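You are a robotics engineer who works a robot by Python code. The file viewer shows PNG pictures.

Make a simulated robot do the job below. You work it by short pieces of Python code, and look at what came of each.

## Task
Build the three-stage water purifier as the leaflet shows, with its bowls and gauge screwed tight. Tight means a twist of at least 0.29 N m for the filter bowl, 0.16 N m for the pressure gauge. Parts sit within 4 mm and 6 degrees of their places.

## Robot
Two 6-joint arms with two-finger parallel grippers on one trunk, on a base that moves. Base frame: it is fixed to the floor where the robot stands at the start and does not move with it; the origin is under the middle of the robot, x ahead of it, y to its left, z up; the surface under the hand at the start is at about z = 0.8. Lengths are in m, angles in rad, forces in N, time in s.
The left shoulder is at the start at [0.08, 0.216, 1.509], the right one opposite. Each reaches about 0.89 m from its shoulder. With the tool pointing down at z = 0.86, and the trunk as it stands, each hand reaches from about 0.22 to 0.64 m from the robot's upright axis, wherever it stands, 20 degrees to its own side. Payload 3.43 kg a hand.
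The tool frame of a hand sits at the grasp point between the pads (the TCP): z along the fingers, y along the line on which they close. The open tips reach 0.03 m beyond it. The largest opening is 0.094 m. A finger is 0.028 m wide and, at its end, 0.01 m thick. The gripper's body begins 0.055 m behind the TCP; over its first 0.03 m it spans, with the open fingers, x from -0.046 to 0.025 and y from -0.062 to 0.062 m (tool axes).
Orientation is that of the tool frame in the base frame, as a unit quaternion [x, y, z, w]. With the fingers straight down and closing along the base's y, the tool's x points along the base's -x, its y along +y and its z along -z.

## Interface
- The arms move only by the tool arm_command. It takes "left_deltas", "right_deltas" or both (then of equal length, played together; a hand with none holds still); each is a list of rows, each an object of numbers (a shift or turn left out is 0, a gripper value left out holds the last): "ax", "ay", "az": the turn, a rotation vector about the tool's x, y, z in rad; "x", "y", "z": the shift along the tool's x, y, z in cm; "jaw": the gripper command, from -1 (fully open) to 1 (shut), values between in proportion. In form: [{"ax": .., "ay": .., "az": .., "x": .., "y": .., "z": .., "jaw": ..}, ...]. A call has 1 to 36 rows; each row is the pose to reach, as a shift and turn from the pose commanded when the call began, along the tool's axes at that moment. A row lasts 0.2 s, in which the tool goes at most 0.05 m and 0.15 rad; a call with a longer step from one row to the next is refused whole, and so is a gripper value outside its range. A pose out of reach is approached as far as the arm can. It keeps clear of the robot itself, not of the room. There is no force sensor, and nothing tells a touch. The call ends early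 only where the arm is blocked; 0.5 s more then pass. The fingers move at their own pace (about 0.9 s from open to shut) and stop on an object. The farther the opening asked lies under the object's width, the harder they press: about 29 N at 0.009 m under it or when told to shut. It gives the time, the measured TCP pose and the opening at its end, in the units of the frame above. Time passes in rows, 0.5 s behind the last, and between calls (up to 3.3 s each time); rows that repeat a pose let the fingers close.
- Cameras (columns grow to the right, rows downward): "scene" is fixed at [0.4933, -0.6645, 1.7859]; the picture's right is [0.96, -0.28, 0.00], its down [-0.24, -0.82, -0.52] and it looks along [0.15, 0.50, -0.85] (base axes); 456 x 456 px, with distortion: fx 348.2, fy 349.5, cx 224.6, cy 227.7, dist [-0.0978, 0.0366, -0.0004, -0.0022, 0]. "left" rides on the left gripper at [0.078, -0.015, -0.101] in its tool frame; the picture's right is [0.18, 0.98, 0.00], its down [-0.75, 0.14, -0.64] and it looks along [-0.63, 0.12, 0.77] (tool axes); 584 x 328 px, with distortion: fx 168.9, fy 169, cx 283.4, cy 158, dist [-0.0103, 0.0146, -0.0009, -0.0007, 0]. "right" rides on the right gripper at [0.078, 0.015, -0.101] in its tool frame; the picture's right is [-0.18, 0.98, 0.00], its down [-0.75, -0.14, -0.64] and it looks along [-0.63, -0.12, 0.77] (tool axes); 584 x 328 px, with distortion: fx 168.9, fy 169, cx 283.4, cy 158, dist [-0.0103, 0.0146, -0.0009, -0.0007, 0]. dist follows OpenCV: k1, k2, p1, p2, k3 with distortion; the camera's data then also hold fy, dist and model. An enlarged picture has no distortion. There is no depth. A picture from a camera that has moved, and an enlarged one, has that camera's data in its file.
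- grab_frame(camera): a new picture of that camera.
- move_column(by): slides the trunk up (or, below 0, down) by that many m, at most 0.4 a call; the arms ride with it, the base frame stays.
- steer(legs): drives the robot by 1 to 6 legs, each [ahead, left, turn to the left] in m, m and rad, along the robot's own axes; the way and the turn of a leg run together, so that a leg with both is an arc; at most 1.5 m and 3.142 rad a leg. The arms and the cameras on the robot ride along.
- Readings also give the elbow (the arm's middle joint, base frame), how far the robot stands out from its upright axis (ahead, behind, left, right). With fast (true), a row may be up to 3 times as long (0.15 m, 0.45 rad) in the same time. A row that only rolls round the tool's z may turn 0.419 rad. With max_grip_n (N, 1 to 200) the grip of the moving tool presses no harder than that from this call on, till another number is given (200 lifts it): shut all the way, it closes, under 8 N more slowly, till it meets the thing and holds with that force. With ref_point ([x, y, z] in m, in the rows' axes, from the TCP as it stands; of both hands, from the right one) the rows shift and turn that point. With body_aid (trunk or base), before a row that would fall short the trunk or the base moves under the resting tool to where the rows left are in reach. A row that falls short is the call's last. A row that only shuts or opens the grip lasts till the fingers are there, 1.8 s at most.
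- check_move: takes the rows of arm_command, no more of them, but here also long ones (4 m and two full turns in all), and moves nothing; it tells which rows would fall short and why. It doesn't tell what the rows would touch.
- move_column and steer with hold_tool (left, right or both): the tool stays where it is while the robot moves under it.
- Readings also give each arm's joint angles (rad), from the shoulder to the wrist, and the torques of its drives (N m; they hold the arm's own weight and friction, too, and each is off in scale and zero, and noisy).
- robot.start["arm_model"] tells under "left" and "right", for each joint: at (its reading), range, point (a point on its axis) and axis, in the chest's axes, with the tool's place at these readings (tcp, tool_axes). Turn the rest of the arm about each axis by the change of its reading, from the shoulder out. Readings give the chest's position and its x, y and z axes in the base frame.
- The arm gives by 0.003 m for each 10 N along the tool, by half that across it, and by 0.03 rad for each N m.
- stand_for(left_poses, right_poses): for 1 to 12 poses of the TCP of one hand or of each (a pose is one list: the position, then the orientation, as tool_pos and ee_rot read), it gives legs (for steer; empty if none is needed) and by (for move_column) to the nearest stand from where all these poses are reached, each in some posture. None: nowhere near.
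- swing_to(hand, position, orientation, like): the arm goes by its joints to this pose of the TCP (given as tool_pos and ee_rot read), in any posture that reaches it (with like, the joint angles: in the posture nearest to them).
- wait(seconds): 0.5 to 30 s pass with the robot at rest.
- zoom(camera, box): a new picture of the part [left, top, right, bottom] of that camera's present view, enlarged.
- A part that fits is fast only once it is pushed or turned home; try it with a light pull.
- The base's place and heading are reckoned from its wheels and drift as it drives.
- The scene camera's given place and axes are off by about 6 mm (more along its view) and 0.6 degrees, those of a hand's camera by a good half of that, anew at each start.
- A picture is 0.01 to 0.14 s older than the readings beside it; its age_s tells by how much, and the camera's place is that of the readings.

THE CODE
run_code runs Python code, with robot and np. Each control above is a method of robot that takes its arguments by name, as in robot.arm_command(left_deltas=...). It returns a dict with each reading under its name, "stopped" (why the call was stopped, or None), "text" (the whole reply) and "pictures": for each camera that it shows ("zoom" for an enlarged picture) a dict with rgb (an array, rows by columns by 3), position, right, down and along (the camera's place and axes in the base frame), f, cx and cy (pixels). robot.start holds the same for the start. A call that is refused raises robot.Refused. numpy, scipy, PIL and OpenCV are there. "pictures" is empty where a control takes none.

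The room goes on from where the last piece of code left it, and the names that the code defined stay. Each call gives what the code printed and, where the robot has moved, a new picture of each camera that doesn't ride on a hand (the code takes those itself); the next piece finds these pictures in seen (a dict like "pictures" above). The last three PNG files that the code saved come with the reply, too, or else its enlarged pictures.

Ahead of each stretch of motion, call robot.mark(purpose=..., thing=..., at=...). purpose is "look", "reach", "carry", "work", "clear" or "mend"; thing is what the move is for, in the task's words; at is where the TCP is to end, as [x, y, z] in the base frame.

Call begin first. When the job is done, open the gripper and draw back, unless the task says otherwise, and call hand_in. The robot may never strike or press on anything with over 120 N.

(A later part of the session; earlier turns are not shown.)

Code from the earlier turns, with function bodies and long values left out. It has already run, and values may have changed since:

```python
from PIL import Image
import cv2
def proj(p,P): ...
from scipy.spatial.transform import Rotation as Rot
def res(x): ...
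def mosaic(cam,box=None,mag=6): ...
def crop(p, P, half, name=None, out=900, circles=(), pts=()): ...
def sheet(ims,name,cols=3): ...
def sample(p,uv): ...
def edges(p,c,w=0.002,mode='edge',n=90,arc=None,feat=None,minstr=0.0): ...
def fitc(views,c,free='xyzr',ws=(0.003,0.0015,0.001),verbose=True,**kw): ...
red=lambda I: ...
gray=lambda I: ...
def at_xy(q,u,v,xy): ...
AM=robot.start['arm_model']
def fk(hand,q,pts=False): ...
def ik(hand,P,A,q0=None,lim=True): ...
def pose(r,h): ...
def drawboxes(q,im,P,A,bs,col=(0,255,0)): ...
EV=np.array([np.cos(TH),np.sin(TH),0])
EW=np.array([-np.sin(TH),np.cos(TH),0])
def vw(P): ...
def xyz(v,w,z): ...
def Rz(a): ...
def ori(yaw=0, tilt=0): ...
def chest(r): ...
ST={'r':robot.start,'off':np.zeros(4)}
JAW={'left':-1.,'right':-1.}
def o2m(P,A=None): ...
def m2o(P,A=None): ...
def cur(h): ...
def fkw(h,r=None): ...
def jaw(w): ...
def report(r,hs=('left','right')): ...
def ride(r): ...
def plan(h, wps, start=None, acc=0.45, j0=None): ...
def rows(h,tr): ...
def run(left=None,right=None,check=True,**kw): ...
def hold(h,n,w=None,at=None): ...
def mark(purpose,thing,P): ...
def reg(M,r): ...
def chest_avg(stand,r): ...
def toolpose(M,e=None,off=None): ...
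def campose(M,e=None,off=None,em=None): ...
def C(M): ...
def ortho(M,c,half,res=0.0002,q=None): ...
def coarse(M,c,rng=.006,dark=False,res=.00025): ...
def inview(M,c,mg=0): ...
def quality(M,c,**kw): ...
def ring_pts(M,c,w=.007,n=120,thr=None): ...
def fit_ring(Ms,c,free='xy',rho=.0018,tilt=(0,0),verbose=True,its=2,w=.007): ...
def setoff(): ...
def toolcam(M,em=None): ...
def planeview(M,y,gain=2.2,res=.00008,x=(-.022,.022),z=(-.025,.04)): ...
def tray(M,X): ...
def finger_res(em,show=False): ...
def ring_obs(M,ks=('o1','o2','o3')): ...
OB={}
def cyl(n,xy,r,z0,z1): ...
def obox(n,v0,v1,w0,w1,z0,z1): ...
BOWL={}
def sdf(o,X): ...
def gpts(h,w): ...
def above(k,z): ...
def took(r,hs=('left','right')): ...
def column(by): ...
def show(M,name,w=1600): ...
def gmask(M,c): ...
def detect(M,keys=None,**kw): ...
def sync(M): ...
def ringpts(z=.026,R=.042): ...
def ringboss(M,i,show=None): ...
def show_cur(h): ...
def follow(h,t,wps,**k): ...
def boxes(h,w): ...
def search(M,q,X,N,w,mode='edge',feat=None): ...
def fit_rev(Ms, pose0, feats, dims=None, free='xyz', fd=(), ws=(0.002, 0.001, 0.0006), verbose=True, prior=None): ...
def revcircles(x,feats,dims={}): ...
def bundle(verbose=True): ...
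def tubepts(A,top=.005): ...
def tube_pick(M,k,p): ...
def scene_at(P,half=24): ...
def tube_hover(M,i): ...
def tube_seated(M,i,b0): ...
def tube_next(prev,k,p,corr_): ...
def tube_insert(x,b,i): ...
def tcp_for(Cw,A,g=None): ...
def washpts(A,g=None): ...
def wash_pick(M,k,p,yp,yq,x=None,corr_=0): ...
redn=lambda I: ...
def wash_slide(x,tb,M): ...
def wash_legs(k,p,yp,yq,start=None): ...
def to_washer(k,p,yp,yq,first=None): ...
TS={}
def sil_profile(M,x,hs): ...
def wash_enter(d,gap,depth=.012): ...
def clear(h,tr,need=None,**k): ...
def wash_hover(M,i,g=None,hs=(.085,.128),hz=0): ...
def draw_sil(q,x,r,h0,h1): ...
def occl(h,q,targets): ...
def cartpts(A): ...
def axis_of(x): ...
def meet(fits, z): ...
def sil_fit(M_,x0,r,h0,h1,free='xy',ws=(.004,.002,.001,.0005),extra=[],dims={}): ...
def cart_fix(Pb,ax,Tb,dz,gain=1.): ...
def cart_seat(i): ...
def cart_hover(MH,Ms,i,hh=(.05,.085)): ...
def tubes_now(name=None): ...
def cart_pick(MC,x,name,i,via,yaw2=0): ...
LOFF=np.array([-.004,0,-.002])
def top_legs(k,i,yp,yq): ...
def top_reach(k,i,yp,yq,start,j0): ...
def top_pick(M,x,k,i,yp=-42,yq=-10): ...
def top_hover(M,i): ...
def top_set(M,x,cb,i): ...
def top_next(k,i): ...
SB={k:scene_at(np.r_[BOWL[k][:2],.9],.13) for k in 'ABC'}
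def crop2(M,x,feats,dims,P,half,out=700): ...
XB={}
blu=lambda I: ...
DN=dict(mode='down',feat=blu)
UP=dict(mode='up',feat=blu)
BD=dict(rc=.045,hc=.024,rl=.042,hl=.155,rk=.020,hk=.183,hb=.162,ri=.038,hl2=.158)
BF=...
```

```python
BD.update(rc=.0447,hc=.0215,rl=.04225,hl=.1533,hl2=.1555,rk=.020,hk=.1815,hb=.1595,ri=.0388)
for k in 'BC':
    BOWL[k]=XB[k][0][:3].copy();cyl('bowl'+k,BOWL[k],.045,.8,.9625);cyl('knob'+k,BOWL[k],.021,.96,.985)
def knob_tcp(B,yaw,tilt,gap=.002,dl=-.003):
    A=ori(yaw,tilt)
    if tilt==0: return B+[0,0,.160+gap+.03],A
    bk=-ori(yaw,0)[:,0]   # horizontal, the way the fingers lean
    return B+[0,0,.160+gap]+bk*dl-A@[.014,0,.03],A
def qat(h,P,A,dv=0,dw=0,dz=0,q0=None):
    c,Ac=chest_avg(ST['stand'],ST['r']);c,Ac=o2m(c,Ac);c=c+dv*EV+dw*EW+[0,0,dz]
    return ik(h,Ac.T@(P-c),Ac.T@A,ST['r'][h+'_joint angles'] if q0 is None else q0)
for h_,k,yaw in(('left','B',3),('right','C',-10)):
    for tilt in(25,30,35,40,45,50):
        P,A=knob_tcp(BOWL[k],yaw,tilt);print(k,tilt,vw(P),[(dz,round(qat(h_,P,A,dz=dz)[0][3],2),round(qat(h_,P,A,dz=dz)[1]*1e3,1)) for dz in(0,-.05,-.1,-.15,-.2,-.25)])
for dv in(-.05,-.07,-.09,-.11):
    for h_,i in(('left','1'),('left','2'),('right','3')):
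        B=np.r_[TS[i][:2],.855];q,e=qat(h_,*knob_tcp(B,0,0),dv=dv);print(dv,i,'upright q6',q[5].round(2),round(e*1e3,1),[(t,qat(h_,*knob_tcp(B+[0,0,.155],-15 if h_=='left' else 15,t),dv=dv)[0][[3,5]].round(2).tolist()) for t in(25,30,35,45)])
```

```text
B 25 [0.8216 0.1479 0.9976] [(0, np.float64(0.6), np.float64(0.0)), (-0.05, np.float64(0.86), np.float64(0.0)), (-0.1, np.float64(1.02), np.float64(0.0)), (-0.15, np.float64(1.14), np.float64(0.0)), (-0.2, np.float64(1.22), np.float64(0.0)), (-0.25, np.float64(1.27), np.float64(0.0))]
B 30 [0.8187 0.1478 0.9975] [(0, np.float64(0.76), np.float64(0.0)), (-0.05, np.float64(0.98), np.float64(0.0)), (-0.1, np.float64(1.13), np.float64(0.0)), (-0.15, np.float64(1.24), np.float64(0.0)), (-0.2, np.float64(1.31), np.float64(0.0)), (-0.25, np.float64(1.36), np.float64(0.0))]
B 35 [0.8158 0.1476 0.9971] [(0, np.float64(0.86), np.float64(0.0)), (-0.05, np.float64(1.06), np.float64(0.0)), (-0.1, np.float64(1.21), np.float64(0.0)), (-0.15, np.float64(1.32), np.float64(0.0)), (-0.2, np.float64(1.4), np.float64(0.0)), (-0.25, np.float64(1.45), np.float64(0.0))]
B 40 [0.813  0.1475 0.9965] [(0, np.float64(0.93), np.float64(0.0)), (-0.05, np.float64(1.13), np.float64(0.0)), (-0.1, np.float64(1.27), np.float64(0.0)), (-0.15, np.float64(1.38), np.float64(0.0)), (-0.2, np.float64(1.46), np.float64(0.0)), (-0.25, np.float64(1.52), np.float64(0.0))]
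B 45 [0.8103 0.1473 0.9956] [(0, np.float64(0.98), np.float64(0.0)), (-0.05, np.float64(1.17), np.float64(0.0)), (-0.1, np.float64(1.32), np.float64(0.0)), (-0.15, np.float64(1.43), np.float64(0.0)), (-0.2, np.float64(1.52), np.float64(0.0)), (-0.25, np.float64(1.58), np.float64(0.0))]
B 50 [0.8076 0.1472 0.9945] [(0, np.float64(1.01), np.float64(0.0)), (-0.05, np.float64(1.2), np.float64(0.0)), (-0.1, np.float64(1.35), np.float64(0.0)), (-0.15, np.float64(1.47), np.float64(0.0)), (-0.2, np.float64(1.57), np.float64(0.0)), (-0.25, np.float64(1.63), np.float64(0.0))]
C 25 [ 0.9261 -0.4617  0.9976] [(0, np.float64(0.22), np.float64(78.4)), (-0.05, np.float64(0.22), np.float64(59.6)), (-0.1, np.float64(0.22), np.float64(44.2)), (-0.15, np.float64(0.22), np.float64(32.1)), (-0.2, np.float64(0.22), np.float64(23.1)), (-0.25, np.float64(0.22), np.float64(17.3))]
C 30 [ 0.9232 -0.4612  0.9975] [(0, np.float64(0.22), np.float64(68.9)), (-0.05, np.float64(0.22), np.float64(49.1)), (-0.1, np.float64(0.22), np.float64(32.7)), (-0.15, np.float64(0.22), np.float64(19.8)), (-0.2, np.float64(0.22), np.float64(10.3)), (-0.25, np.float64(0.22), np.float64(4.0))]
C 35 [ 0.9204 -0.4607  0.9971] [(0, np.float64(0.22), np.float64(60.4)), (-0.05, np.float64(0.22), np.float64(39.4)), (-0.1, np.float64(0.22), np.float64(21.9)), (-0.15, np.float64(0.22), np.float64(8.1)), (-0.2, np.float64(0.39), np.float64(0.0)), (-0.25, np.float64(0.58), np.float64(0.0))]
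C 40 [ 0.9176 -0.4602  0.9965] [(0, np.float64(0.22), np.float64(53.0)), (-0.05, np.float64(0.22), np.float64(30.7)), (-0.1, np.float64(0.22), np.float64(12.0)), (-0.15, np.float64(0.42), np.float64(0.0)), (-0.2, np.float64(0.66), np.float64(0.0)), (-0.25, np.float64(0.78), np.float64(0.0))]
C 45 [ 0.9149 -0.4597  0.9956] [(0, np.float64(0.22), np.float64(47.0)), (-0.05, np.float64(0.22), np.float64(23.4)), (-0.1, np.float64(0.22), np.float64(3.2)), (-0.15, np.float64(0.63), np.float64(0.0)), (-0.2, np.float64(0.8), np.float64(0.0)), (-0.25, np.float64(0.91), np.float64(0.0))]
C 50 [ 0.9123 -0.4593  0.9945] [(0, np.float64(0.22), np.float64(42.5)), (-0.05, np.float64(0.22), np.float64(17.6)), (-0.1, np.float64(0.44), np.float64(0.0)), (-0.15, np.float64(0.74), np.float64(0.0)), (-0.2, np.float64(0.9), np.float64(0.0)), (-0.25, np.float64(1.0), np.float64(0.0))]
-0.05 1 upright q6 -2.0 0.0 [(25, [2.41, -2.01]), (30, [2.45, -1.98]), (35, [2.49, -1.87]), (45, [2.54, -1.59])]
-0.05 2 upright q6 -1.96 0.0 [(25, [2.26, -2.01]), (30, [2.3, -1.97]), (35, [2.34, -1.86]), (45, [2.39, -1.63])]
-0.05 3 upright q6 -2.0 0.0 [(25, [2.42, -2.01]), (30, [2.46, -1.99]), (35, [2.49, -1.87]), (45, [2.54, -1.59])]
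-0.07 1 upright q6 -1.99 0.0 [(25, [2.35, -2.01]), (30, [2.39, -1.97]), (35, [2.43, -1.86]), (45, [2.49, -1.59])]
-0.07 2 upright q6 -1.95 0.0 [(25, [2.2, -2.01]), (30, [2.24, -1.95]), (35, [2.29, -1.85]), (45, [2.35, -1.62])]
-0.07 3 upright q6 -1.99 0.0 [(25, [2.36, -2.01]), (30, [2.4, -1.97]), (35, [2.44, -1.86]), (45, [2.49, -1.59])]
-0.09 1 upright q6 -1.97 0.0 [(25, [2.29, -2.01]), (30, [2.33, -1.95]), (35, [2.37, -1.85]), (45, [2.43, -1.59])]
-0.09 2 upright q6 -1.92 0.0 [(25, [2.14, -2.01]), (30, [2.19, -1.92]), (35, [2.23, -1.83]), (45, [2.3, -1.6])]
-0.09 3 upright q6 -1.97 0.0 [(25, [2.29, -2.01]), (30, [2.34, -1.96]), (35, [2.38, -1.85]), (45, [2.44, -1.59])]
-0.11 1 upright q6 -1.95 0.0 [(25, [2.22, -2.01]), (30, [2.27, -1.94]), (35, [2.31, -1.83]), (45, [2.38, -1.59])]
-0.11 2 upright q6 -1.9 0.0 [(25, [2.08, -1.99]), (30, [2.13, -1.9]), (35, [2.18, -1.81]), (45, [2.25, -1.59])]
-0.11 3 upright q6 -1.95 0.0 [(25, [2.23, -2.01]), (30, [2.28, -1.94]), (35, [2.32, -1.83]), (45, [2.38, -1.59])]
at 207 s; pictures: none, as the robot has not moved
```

```python
def roll_test(h,P,y0,y1):
    P0,A0=cur(h);tr=[(above(P0,1.06),A0,JAW[h]),(P+[0,0,.01],ori(-30 if h=='left' else 30,20),JAW[h]),(P,ori(-30 if h=='left' else 30,0),JAW[h])]
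    ys=np.linspace(-30 if h=='left' else 30,y0,4)[1:].tolist()+np.linspace(y0,y1,13)[1:].tolist()
    tr+=[(P,ori(y,0),jaw(.04)) for y in ys]
    print(np.round(ys),robot.check_move(**{h+'_deltas':rows(h,tr)})['text'][:700])
sh=xyz(.15,.11,0)
for r_ in(.42,.435,.456,.48):
    P=sh+r_*(np.cos(-.7)*EV+np.sin(-.7)*EW)+[0,0,1.045];q,e=qat('left',P,ori(-40,0));print(r_,q.round(2));roll_test('left',P,-40+165,-40-165)
```

```text
0.42 [-0.7   0.22  0.    1.75 -0.   -1.97 -0.  ]
[  22.   73.  125.   98.   70.   42.   15.  -12.  -40.  -68.  -95. -122. -150. -178. -205.] every row is in reach
0.435 [-0.7   0.25  0.    1.69 -0.   -1.95 -0.  ]
[  22.   73.  125.   98.   70.   42.   15.  -12.  -40.  -68.  -95. -122. -150. -178. -205.] every row is in reach
0.456 [-0.7   0.31  0.    1.61 -0.   -1.93 -0.  ]
[  22.   73.  125.   98.   70.   42.   15.  -12.  -40.  -68.  -95. -122. -150. -178. -205.] every row is in reach
0.48 [-0.7   0.38  0.    1.51 -0.   -1.89 -0.  ]
[  22.   73.  125.   98.   70.   42.   15.  -12.  -40.  -68.  -95. -122. -150. -178. -205.] every row is in reach
at 207 s; pictures: scene
```

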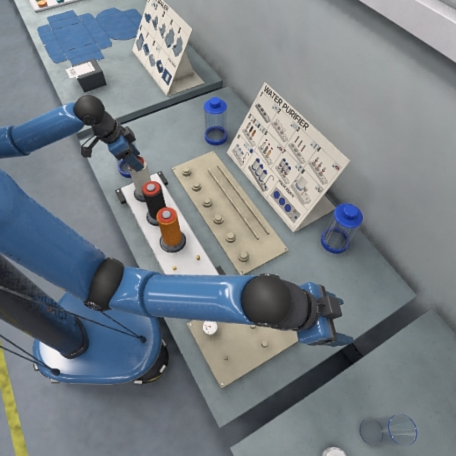

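```python
GB=knob_tcp(BOWL['B'],2,35);GC=knob_tcp(BOWL['C'],-10,45);DZ=.15
hovB=GB[0]-.035*GB[1][:,2]+LOFF;hovC=GC[0]-.035*GC[1][:,2]+[0,.002,0]
P,A=cur('left');t0=hold('left',1,w=.064)
tl=plan('left',[dict(P=above(P,1.065),v=.12,b=.03),dict(P=hovB+[0,0,DZ],A=GB[1],w=.07,v=.25)],j0=jaw(.064))
tr=plan('right',[dict(P=hovC+[0,0,DZ],A=GC[1],w=.07,v=.18)])
clear('left',tl,need=1);clear('right',tr)
for h_,hv,G in(('left',hovB,GB),('right',hovC,GC)):
    clear(h_,[(hv,G[1],jaw(.07)),(G[0],G[1],jaw(.07))],dz=-DZ,need=0)
mark('clear','washer',tl[2][0]);r=run(left=t0)
mark('reach','filter bowls',hovC);r=run(left=tl,right=tr)
Ms=reg(mosaic('scene',[120,145,190,225]),r);sheet([crop(Ms,TS['2'][:3]+[0,0,.13],.15,out=900)],'a.png',1)
r=column(-DZ)
```

```text
left 13 rows; ik err 0.0000 q4min 1.48 q6max 1.71 q7 -0.03 0.18 ['cart1:9mm finger@0', 'tube1:19mm finger@0', 'cart2:41mm finger@0', 'tube2:55mm finger@0']
right 13 rows; ik err 0.0000 q4min 0.95 q6max 1.30 q7 -0.29 -0.0 ['leaflet:108mm finger@12', 'tap:121mm finger@0', 'knobC:155mm finger@10', 'bowlC:174mm finger@10']
left 2 rows; ik err 0.0000 q4min 1.32 q6max 1.45 q7 -0.03 -0.03 ['bowlB:2mm finger@1', 'knobB:15mm finger@1', 'knobA:33mm forearm@0', 'bowlA:53mm forearm@0']
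right 2 rows; ik err 0.0000 q4min 0.63 q6max 0.99 q7 -0.01 -0.0 ['bowlC:2mm finger@1', 'knobC:15mm finger@1', 'leaflet:42mm finger@1', 'tap:110mm forearm@0']
t 207.3 stopped None chest [0.0934, -0.0895, 1.5081]
left vw [0.4579 0.0053 1.015 ] read-cmd [ 5.2 -0.1  2.8] [-2. -1.  1.] fk-cmd [4.6 0.3 3.2] [-4. -2.  2.] w 0.064 
   q [-0.363, -0.244, 0.0, 2.129, -0.061, -1.539, 0.18] tq [0.5, 6.43, 0.33, 6.22, 0.02, 0.32, -0.08]
t 210.5 stopped None chest [0.0933, -0.0896, 1.5082]
left vw [0.7919 0.148  1.1738] read-cmd [3.3 0.9 2.7] [-5.  1.  3.] fk-cmd [3.7 1.4 3.6] [-7. -0.  2.] w 0.0698 
   q [0.065, 0.595, 0.0, 1.464, 0.023, -1.45, -0.024] tq [0.21, 23.36, 0.21, 6.13, 0.0, 0.67, -0.02]
right vw [ 0.891  -0.4535  1.1704] read-cmd [ 1.6 -0.9  0.1] [-8. -3. -0.] fk-cmd [ 1.1 -0.9  0.8] [-7. -4. -1.] w 0.0697 
   q [0.178, 0.822, 0.0, 0.948, -0.005, -0.981, -0.003] tq [-0.7, 20.59, 0.45, 9.72, 0.16, 0.75, -0.09]
t 212.9 stopped None chest [0.0932, -0.0897, 1.3584]
left vw [0.7919 0.148  1.0238] read-cmd [2.9 1.4 3.4] [-5.  1.  3.] fk-cmd [3.6 1.3 3.9] [-7. -1.  2.] w 0.0698 
   q [0.065, 0.595, 0.0, 1.464, 0.023, -1.45, -0.024] tq [-0.03, 23.3, 0.08, 6.2, 0.03, 0.63, -0.03]
right vw [ 0.891  -0.4535  1.0204] read-cmd [ 2.3 -1.2  1.1] [-8. -3. -0.] fk-cmd [ 1.4 -0.7  2.4] [-6. -4.  1.] w 0.0697 
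   q [0.178, 0.824, 0.0, 0.948, -0.003, -0.983, -0.005] tq [-0.69, 21.05, 0.3, 9.64, 0.15, 0.69, -0.08]
at 213 s; pictures: scene, a.png
```

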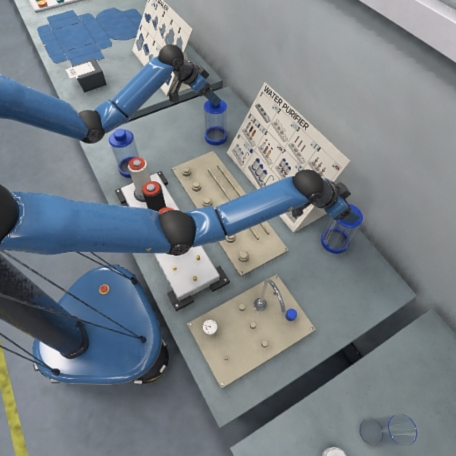

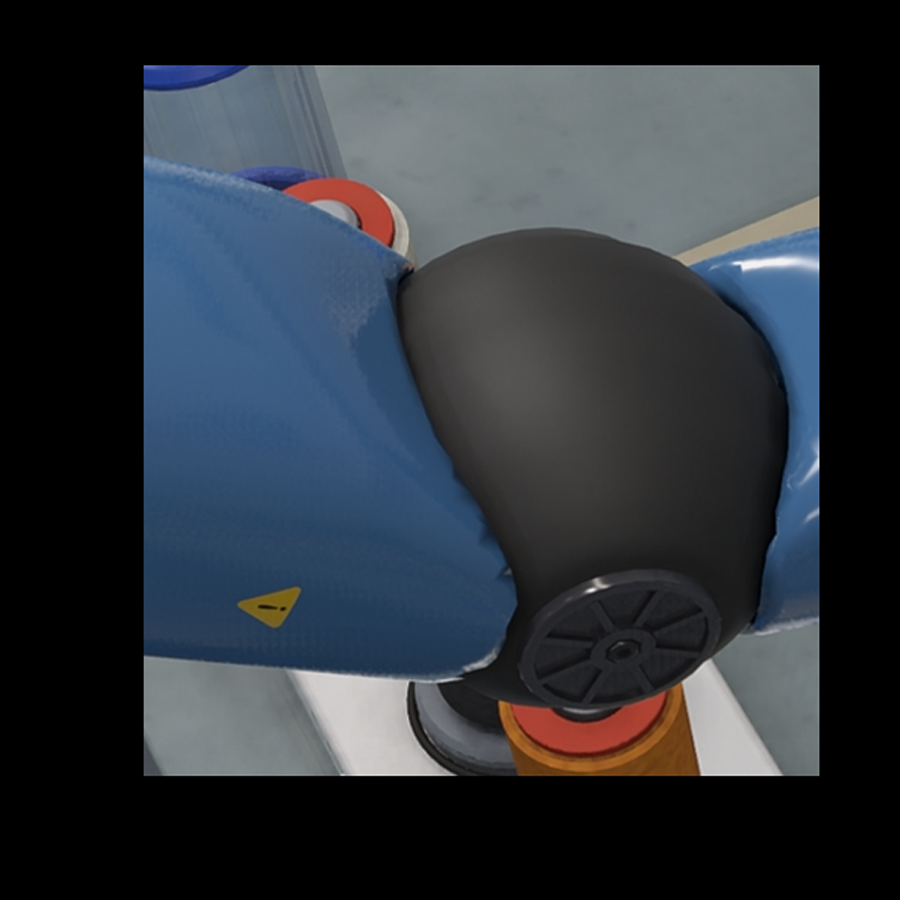

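```python
r=ST['r']
Ms=reg(mosaic('scene',[110,125,190,225]),r);MFIT=reg(mosaic('scene',[155,240,325,395]),r)
ML=reg(mosaic('left',[190,40,400,230]),r);MR=reg(mosaic('right',[190,0,400,200]),r)
sheet([crop(Ms,TS['1'][:3]+[0,0,.13],.07,out=700),crop(ML,BOWL['B']+[0,0,.16],.06,out=700),crop(MR,BOWL['C']+[0,0,.16],.06,out=700)],'a.png',3)
Image.fromarray(MFIT['rgb']).save('b.png')
```

```text
at 213 s; pictures: b.png
```

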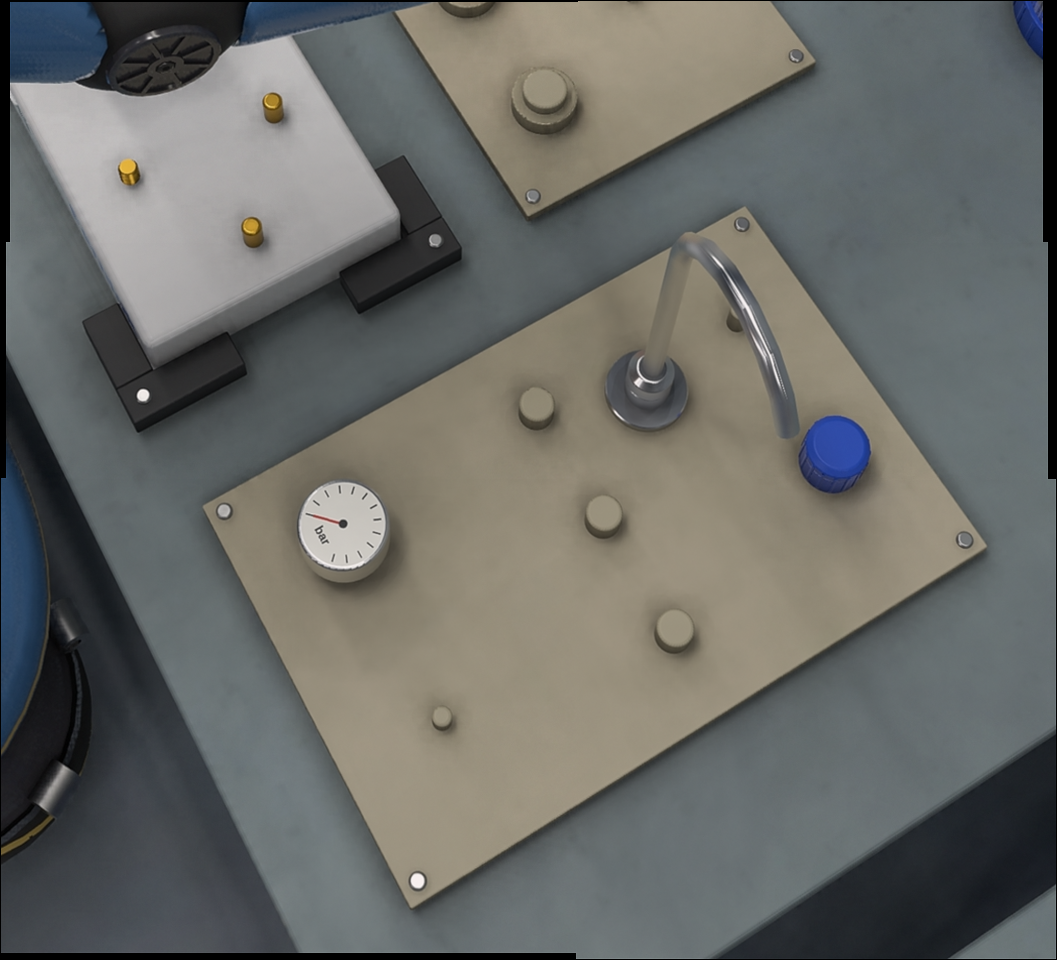

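View /workdir/runs/start0/a.png

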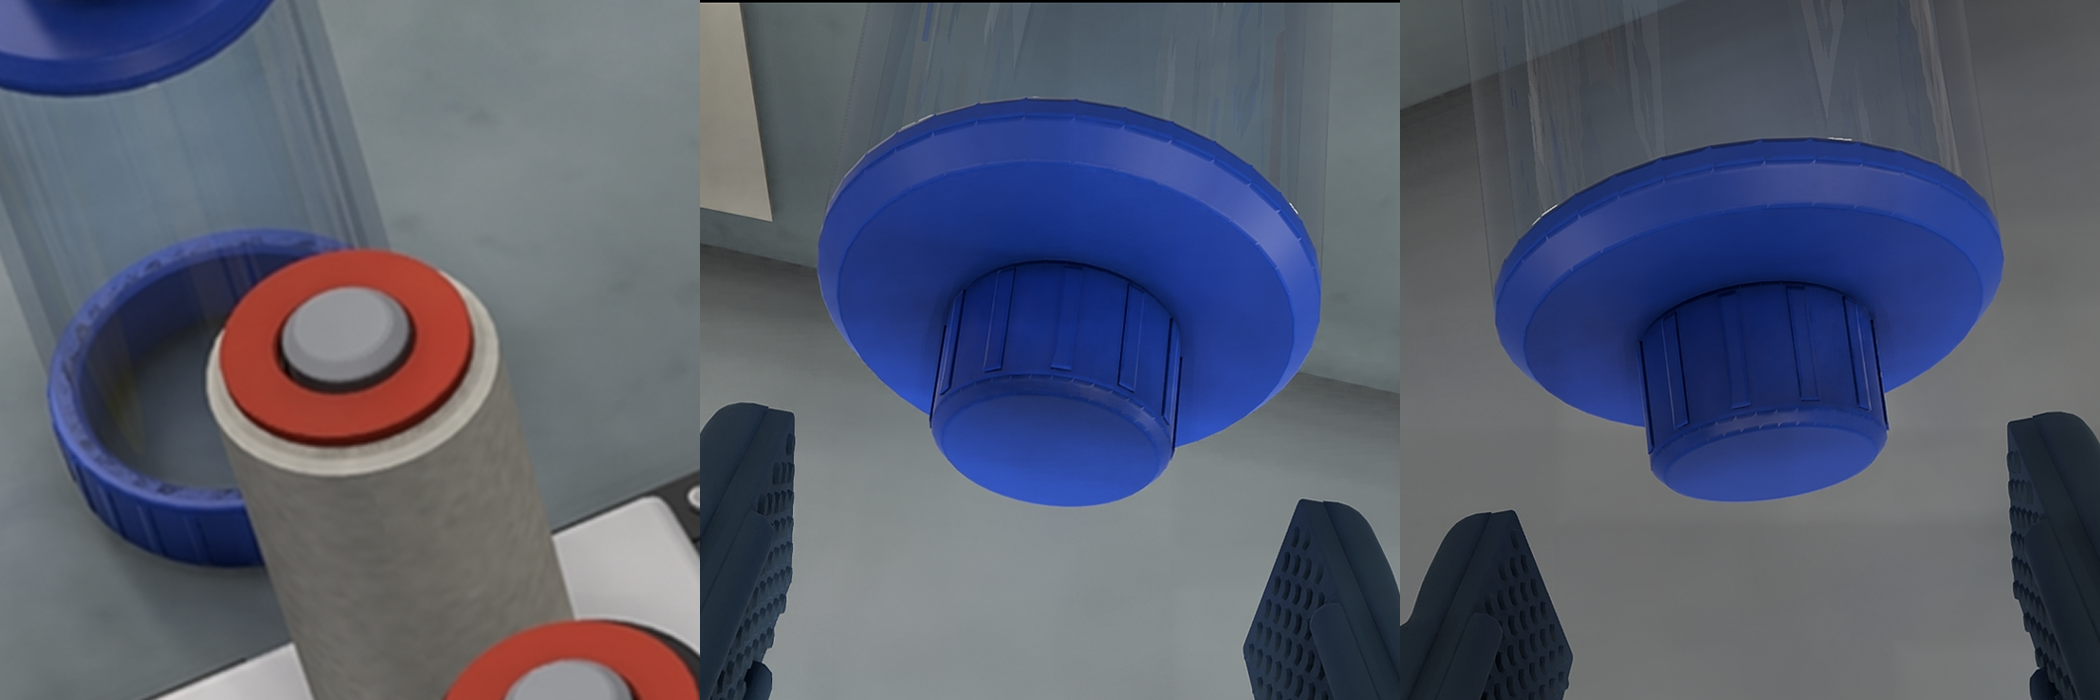

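```python
LD=dict(rl=.0421,hl=.1533,rt=.038,hb=.1595,rk=.020,rk2=.0175,hk=.1818,hk1=.1795,hs=.1595)
LF=[('arc','rl','hl',(-65,65),DN),('arc','rt','hb',(-80,80)),('arc','rt','hb',(100,130),DN),('arc','rt','hb',(-130,-100),DN),('arc','rk','hs',(-65,65)),('arc','rk2','hk',(125,235),DN),('arc','rk2','hk',(-60,60))]
XH={}
for k,M_ in(('B',ML),('C',MR)):
    x_,D=fit_rev([M_],BOWL[k],[LF[0],LF[5]],LD,'xyz',ws=(.006,.004,.002))
    x_,D=fit_rev([M_],x_,LF,LD,'xyz',fd=('rt','hb','rk','rk2','hk','hs'),ws=(.002,.0015,.001,.0006));XH[k]=(x_,D);print(vw(x_[:3]-BOWL[k])*1e3)
sheet([crop2(M_,XH[k][0],LF,XH[k][1],BOWL[k]+[0,0,.16],.055,900) for k,M_ in(('B',ML),('C',MR))],'a.png',2)
```

```text
rev [0.7679 0.331  0.8017 0.     0.    ] {} [(50, 0.08), (50, 0.05)]
rev [0.7681 0.331  0.8015 0.     0.    ] {'rt': 0.0384, 'hb': 0.15975, 'rk': 0.01914, 'rk2': 0.01753, 'hk': 0.18193, 'hs': 0.15939} [(50, 0.06), (50, 0.12), (50, 0.02), (50, 0.02), (50, 0.05), (50, 0.02), (50, 0.04)]
[-1.7477  1.8622 -0.9971]
rev [ 1.0069 -0.2407  0.8024  0.      0.    ] {} [(50, 0.07), (50, 0.01)]
rev [ 1.0075 -0.2407  0.8019  0.      0.    ] {'rt': 0.03824, 'hb': 0.16011, 'rk': 0.01968, 'rk2': 0.01748, 'hk': 0.18209, 'hs': 0.16006} [(50, 0.04), (50, 0.04), (50, 0.03), (50, 0.04), (50, 0.02), (50, 0.01), (50, 0.03)]
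[-1.3729  1.2993 -0.5578]
at 213 s; pictures: a.png
```

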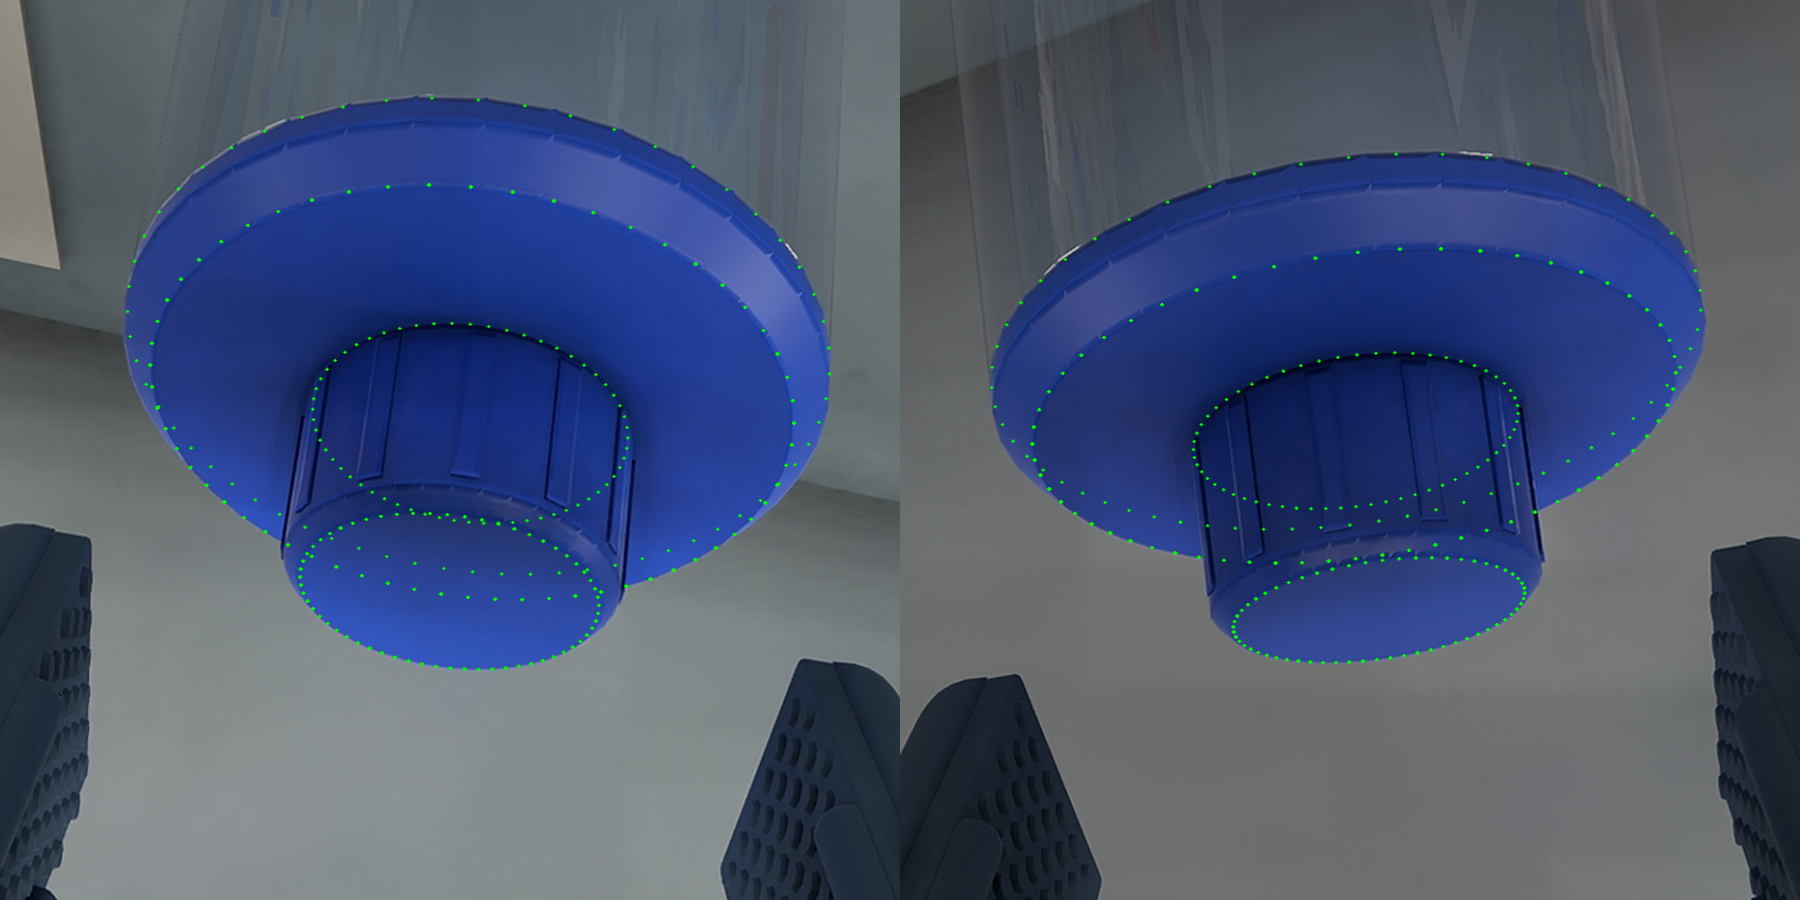

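```python
LD.update(rt=.0383,hb=.160,rk=.0197,rk2=.0175,hk=.182,hs=.160)
T={}
for h_,k,M_,yaw,tilt in(('left','B',ML,2,35),('right','C',MR,-10,45)):
    Pt,At=toolpose(M_);Pc,Ac_=cur(h_);G,A=knob_tcp(XH[k][0][:3],yaw,tilt,gap=.0015,dl=-.001);G=Pc+G-Pt
    print(h_,vw(G-Pc)*1e3,Rot.from_matrix(At@A.T).as_rotvec()*1e3)
    t=plan(h_,[dict(P=G,v=.06)]);T[h_]=t
n=max(len(t) for t in T.values())
for h_ in T: t=T[h_];t+=hold(h_,n+1-len(t),at=t[-1]);t+=hold(h_,1,w=0,at=t[-1])
mark('reach','filter bowls',T['right'][-1][0]);r=run(left=T['left'],right=T['right'],max_grip_n=200)
ML=reg(mosaic('left',[170,30,400,200]),r);MR=reg(mosaic('right',[170,20,400,190]),r)
sheet([crop(ML,BOWL['B']+[0,0,.16],.06,out=800),crop(MR,BOWL['C']+[0,0,.16],.06,out=800)],'a.png',2)
```

```text
left [ 20.012    1.5381 -31.9752] [-6.8459 -0.5511  1.563 ]
right [ 23.005   -4.0563 -28.1711] [-6.4547 -4.1312  1.297 ]
t 216.2 stopped None chest [0.0928, -0.0894, 1.3584]
left vw [0.8119 0.1495 0.9918] read-cmd [4.  0.9 1.6] [-4. -1.  1.] fk-cmd [3.2 2.  3.1] [-5. -2.  2.] w 0.0387 
   q [0.066, 0.621, 0.0, 1.309, 0.023, -1.319, -0.028] tq [0.12, 24.05, -0.04, 6.17, 0.11, 0.57, -0.09]
right vw [ 0.914  -0.4575  0.9922] read-cmd [ 1.7 -1.3 -0.2] [-7.  3.  2.] fk-cmd [ 1.6 -2.   1.2] [-7.  2. -0.] w 0.0388 
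   q [0.18, 0.956, 0.0, 0.6, -0.003, -0.773, -0.005] tq [-0.66, 21.58, 0.28, 8.64, 0.11, 0.78, -0.09]
at 216 s; pictures: scene, a.png
```

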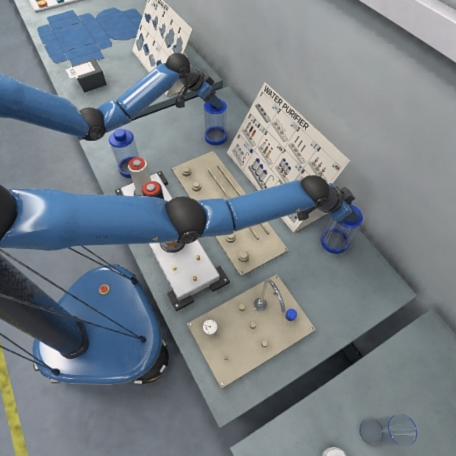

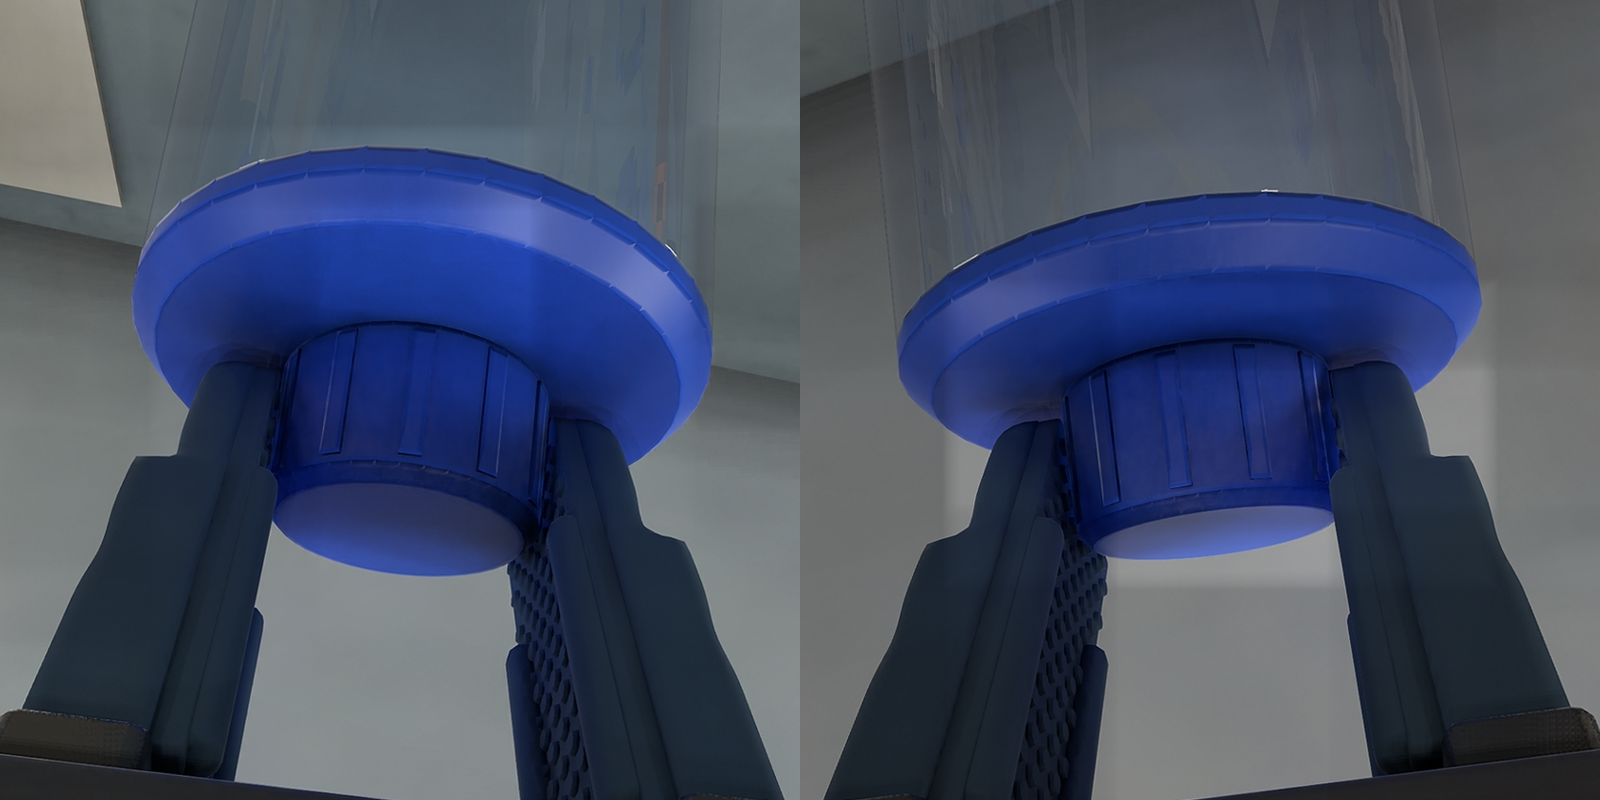

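```python
LG=[('arc','rl','hl',(-62,62),DN),('arc','rt','hb',(-70,70)),('arc','rk','hs',(-55,55)),('arc','rk2','hk',(135,225),DN),('arc','rk2','hk',(-50,50)),('sil',.0421,.115,.15)]
INH={}
def inhand(h,M,x0=None,free='xyzab',feats=None):
    Pt,At=toolpose(M)
    if x0 is None: b,ax=INH[h];ax=At@ax;x0=np.r_[Pt+At@b,-ax[1],ax[0]]
    # fit about the lid, then go down to the mouth
    D=dict(LD);o=.17
    for k in('hl','hb','hs','hk'): D[k]-=o
    F=[(f[0],f[1],f[2]-o,f[3]-o) if f[0]=='sil' else f for f in(feats or LG)];x0=np.r_[x0,0,0][:5].copy();x0[:3]+=o*axis_of(x0)
    x,_=fit_rev([M],x0,F,D,free,ws=(.002,.001,.0006,.0004),verbose=True);top=x[:3].copy();x[:3]-=o*axis_of(x)
    INH[h]=(At.T@(x[:3]-Pt),At.T@axis_of(x));print(h,'knob in tool',(At.T@(top-Pt)*1e3).round(1),'mouth in tool',(INH[h][0]*1e3).round(1),'lean v,w mrad',(vw(axis_of(x))[:2]*1e3).round(1),'mouth',vw(x[:3]));return x
xb=inhand('left',ML,XH['B'][0]);xc=inhand('right',MR,XH['C'][0])
mark('carry','filter bowls',cur('right')[0]+[0,0,DZ]);r=column(DZ)
for k in('bowlB','knobB','bowlC','knobC'): OB.pop(k)
ML=reg(mosaic('left',[170,0,400,200]),r);MR=reg(mosaic('right',[170,0,400,190]),r)
xb=inhand('left',ML);xc=inhand('right',MR)
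sheet([crop2(M_,x_,LG,LD,x_[:3]+[0,0,.16],.06,800) for M_,x_ in((ML,xb),(MR,xc))],'a.png',2)
```

```text
rev [0.7689 0.3316 0.972  0.0022 0.0009] {} [(50, 0.04), (50, 0.07), (47, 0.05), (50, 0.01), (50, 0.03), (50, 0.07)]
left knob in tool [ 6.6 -0.1 23.1] mouth in tool [104.3   1.2 162.2] lean v,w mrad [ 0.4 -2.3] mouth [0.8237 0.1507 0.802 ]
rev [ 1.0087 -0.2421  0.9713  0.0003  0.0017] {} [(50, 0.06), (49, 0.15), (50, 0.02), (50, 0.01), (50, 0.02), (50, 0.12)]
right knob in tool [ 6.2  0.2 24.7] mouth in tool [126.4   1.4 144.9] lean v,w mrad [ 1.6 -0.7] mouth [ 0.9283 -0.4624  0.8013]
t 218.6 stopped None chest [0.094, -0.0889, 1.5076]
left vw [0.8119 0.1495 1.1418] read-cmd [4.6 1.4 1. ] [-4. -1.  1.] fk-cmd [3.6 2.2 1.6] [-4. -0.  2.] w 0.0387 
   q [0.065, 0.62, 0.0, 1.311, 0.021, -1.321, -0.028] tq [0.36, 26.78, 0.2, 7.41, 0.05, 0.75, -0.08]
right vw [ 0.914  -0.4575  1.1422] read-cmd [ 1.9 -0.1 -1.5] [-8. -1.  1.] fk-cmd [ 2.9  0.1 -0.7] [-7. -2.  2.] w 0.0001 
   q [0.178, 0.956, 0.0, 0.597, -0.003, -0.766, -0.005] tq [-1.09, 22.37, 0.37, 9.65, 0.05, 0.65, -0.05]
rev [0.7683 0.3311 1.1216 0.001  0.0034] {} [(50, 0.05), (50, 0.09), (47, 0.03), (50, 0.01), (50, 0.03), (50, 0.05)]
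left knob in tool [ 6.7 -0.2 22.9] mouth in tool [104.6   0.8 161.9] lean v,w mrad [ 3.  -1.8] mouth [0.8226 0.1503 0.9516]
rev [ 1.0086 -0.2399  1.1207  0.0196  0.0011] {} [(4, 0.13), (48, 0.13), (47, 0.15), (17, 0.08), (45, 0.09), (48, 0.19)]
right knob in tool [ 6.5  0.8 24.2] mouth in tool [126.9   5.2 144.1] lean v,w mrad [ -3.4 -19.3] mouth [ 0.9295 -0.4572  0.9507]
at 219 s; pictures: scene, a.png
```

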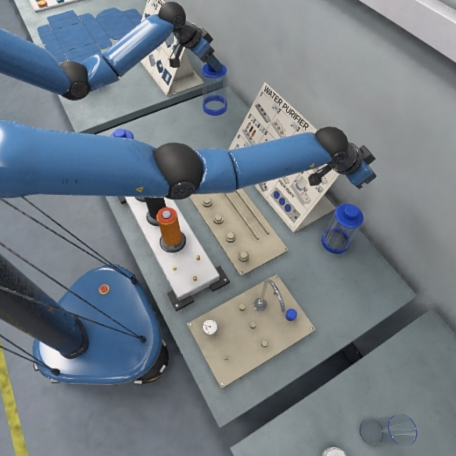

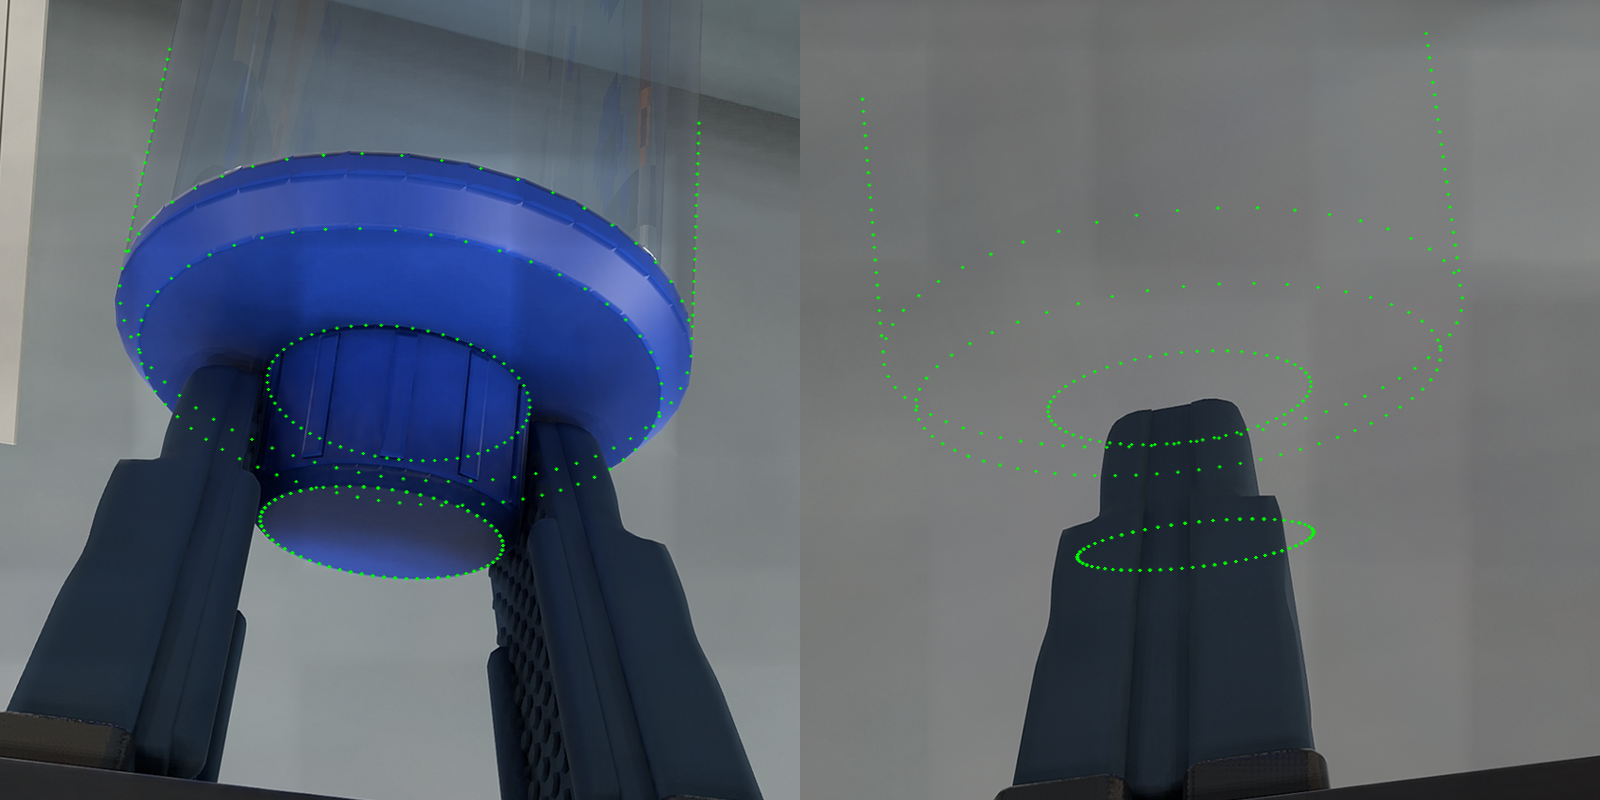

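```python
S2=scene_at(BOWL['C']+[0,0,.09],45)
x_,D=fit_rev([S2],BOWL['C'],BF,XB['C'][1],'xy',ws=(.008,.005,.003,.002,.001));print(vw(x_[:3]-BOWL['C'])*1e3)
sheet([crop(SB['C'],BOWL['C']+[0,0,.1],.11,out=900),crop2(S2,x_,BF,XB['C'][1],BOWL['C']+[0,0,.1],.11,900)],'a.png',2)
print(ST['r']['text'])
```

```text
rev [ 1.0109 -0.243   0.8025  0.      0.    ] {} [(50, 0.08), (50, 0.05), (50, 0.07), (50, 0.12), (41, 0.35), (50, 0.04), (50, 0.09), (50, 0.07), (50, 0.04)]
[ 1.4085 -1.6961  0.    ]
t: 218.6
left_tool_pos: [0.763, 0.3303, 1.1427]
left_ee_rot: [-0.127, 0.945, 0.038, 0.298]
left_gripper_width: 0.0387
left_joint angles: [0.065, 0.62, 0.0, 1.311, 0.021, -1.321, -0.028]
left_joint torques: [0.36, 26.78, 0.2, 7.41, 0.05, 0.75, -0.08]
left_elbow: [0.3519, 0.2113, 1.2339]
right_tool_pos: [0.9983, -0.239, 1.1406]
right_ee_rot: [-0.028, 0.923, 0.007, 0.383]
right_gripper_width: 0.0001
right_joint angles: [0.178, 0.956, 0.0, 0.597, -0.003, -0.766, -0.005]
right_joint torques: [-1.09, 22.37, 0.37, 9.65, 0.05, 0.65, -0.05]
right_elbow: [0.5392, -0.2623, 1.3279]
trunk travel left (down, up): [-0.84, 0.0]
robot x, y, heading: [0.0932, -0.0931, 0.232]
stands out: [0.879, 0.406, 0.357, 0.397]
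chest position: [0.094, -0.0889, 1.5076]
chest axes: [[0.9732, 0.2301, -0.0007], [-0.2301, 0.9732, -0.0001], [0.0006, 0.0003, 1.0]]
at 219 s; pictures: a.png
```

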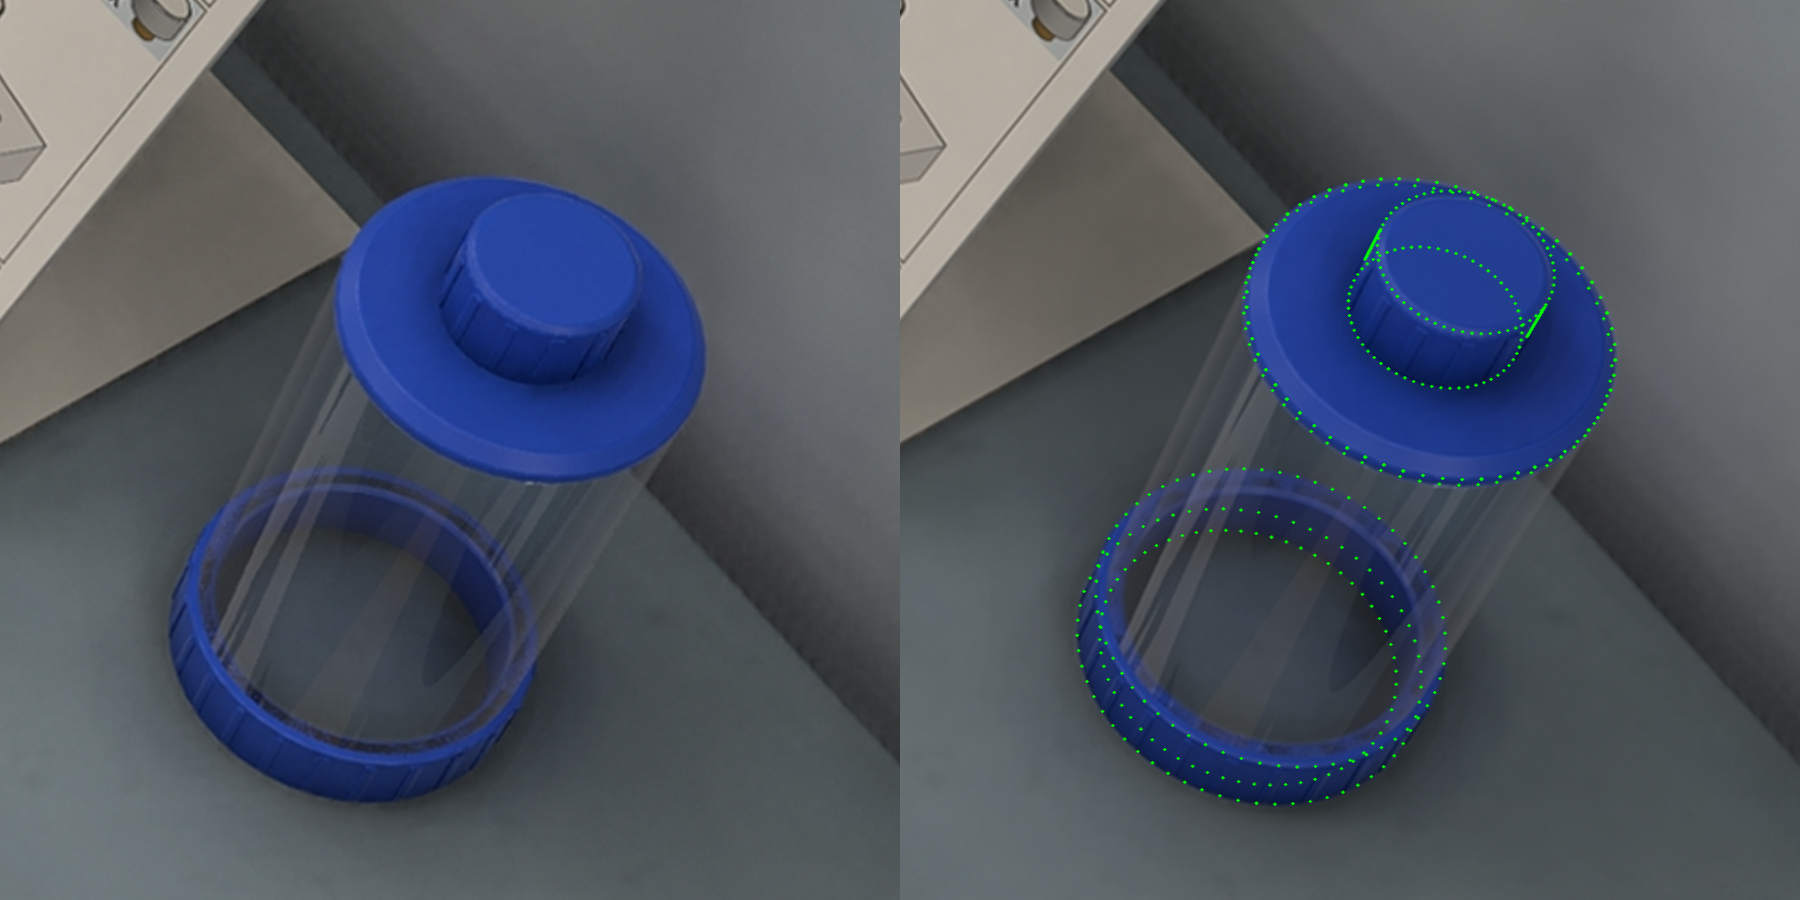

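```python
BOWL['C']=x_[:3].copy();cyl('bowlC',BOWL['C'],.045,.8,.9625);cyl('knobC',BOWL['C'],.021,.96,.985)
GC=knob_tcp(BOWL['C'],-10,35,gap=.0015,dl=0)
for dz in(-.2,-.22,-.24,-.26):
    q,e=qat('right',*GC,dz=dz);q2,e2=qat('left',*cur('left'),dz=dz);print(dz,q.round(2),round(e,4),q2.round(2),round(e2,4))
DZ=.23
hovC=GC[0]-.035*GC[1][:,2]+[0,.002,0]
clear('right',[(hovC,GC[1],jaw(.07)),(GC[0],GC[1],jaw(.07))],dz=-DZ,need=0,top=6)
print(robot.check_move(right_deltas=rows('right',[(hovC+[0,0,DZ],GC[1],0),(GC[0]+[0,0,DZ],GC[1],0)]),left_deltas=rows('left',[(cur('left')[0]+[0,0,DZ],cur('left')[1],1)]*2))['text'])
```

```text
-0.2 [ 0.18  1.26  0.    0.22  0.   -0.86 -0.01] 0.0017 [ 0.06  0.88  0.    1.51  0.02 -1.77 -0.02] 0.0
-0.22 [ 0.18  1.22  0.    0.37  0.   -0.97 -0.01] 0.0 [ 0.06  0.91  0.    1.51  0.02 -1.81 -0.02] 0.0
-0.24 [ 0.18  1.2   0.    0.46  0.   -1.05 -0.01] 0.0 [ 0.06  0.95  0.    1.5   0.02 -1.84 -0.02] 0.0
-0.26 [ 0.18  1.2   0.    0.52  0.   -1.11 -0.01] 0.0 [ 0.06  0.99  0.    1.49  0.02 -1.87 -0.02] 0.0
right 2 rows; ik err 0.0000 q4min 0.42 q6max 1.25 q7 -0.01 -0.0 ['bowlC:1mm finger@1', 'knobC:14mm finger@1', 'leaflet:43mm finger@1', 'tap:101mm forearm@0', 'stem:129mm forearm@0', 'cart3:145mm forearm@0']
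every row is in reach
at 219 s; pictures: scene
```

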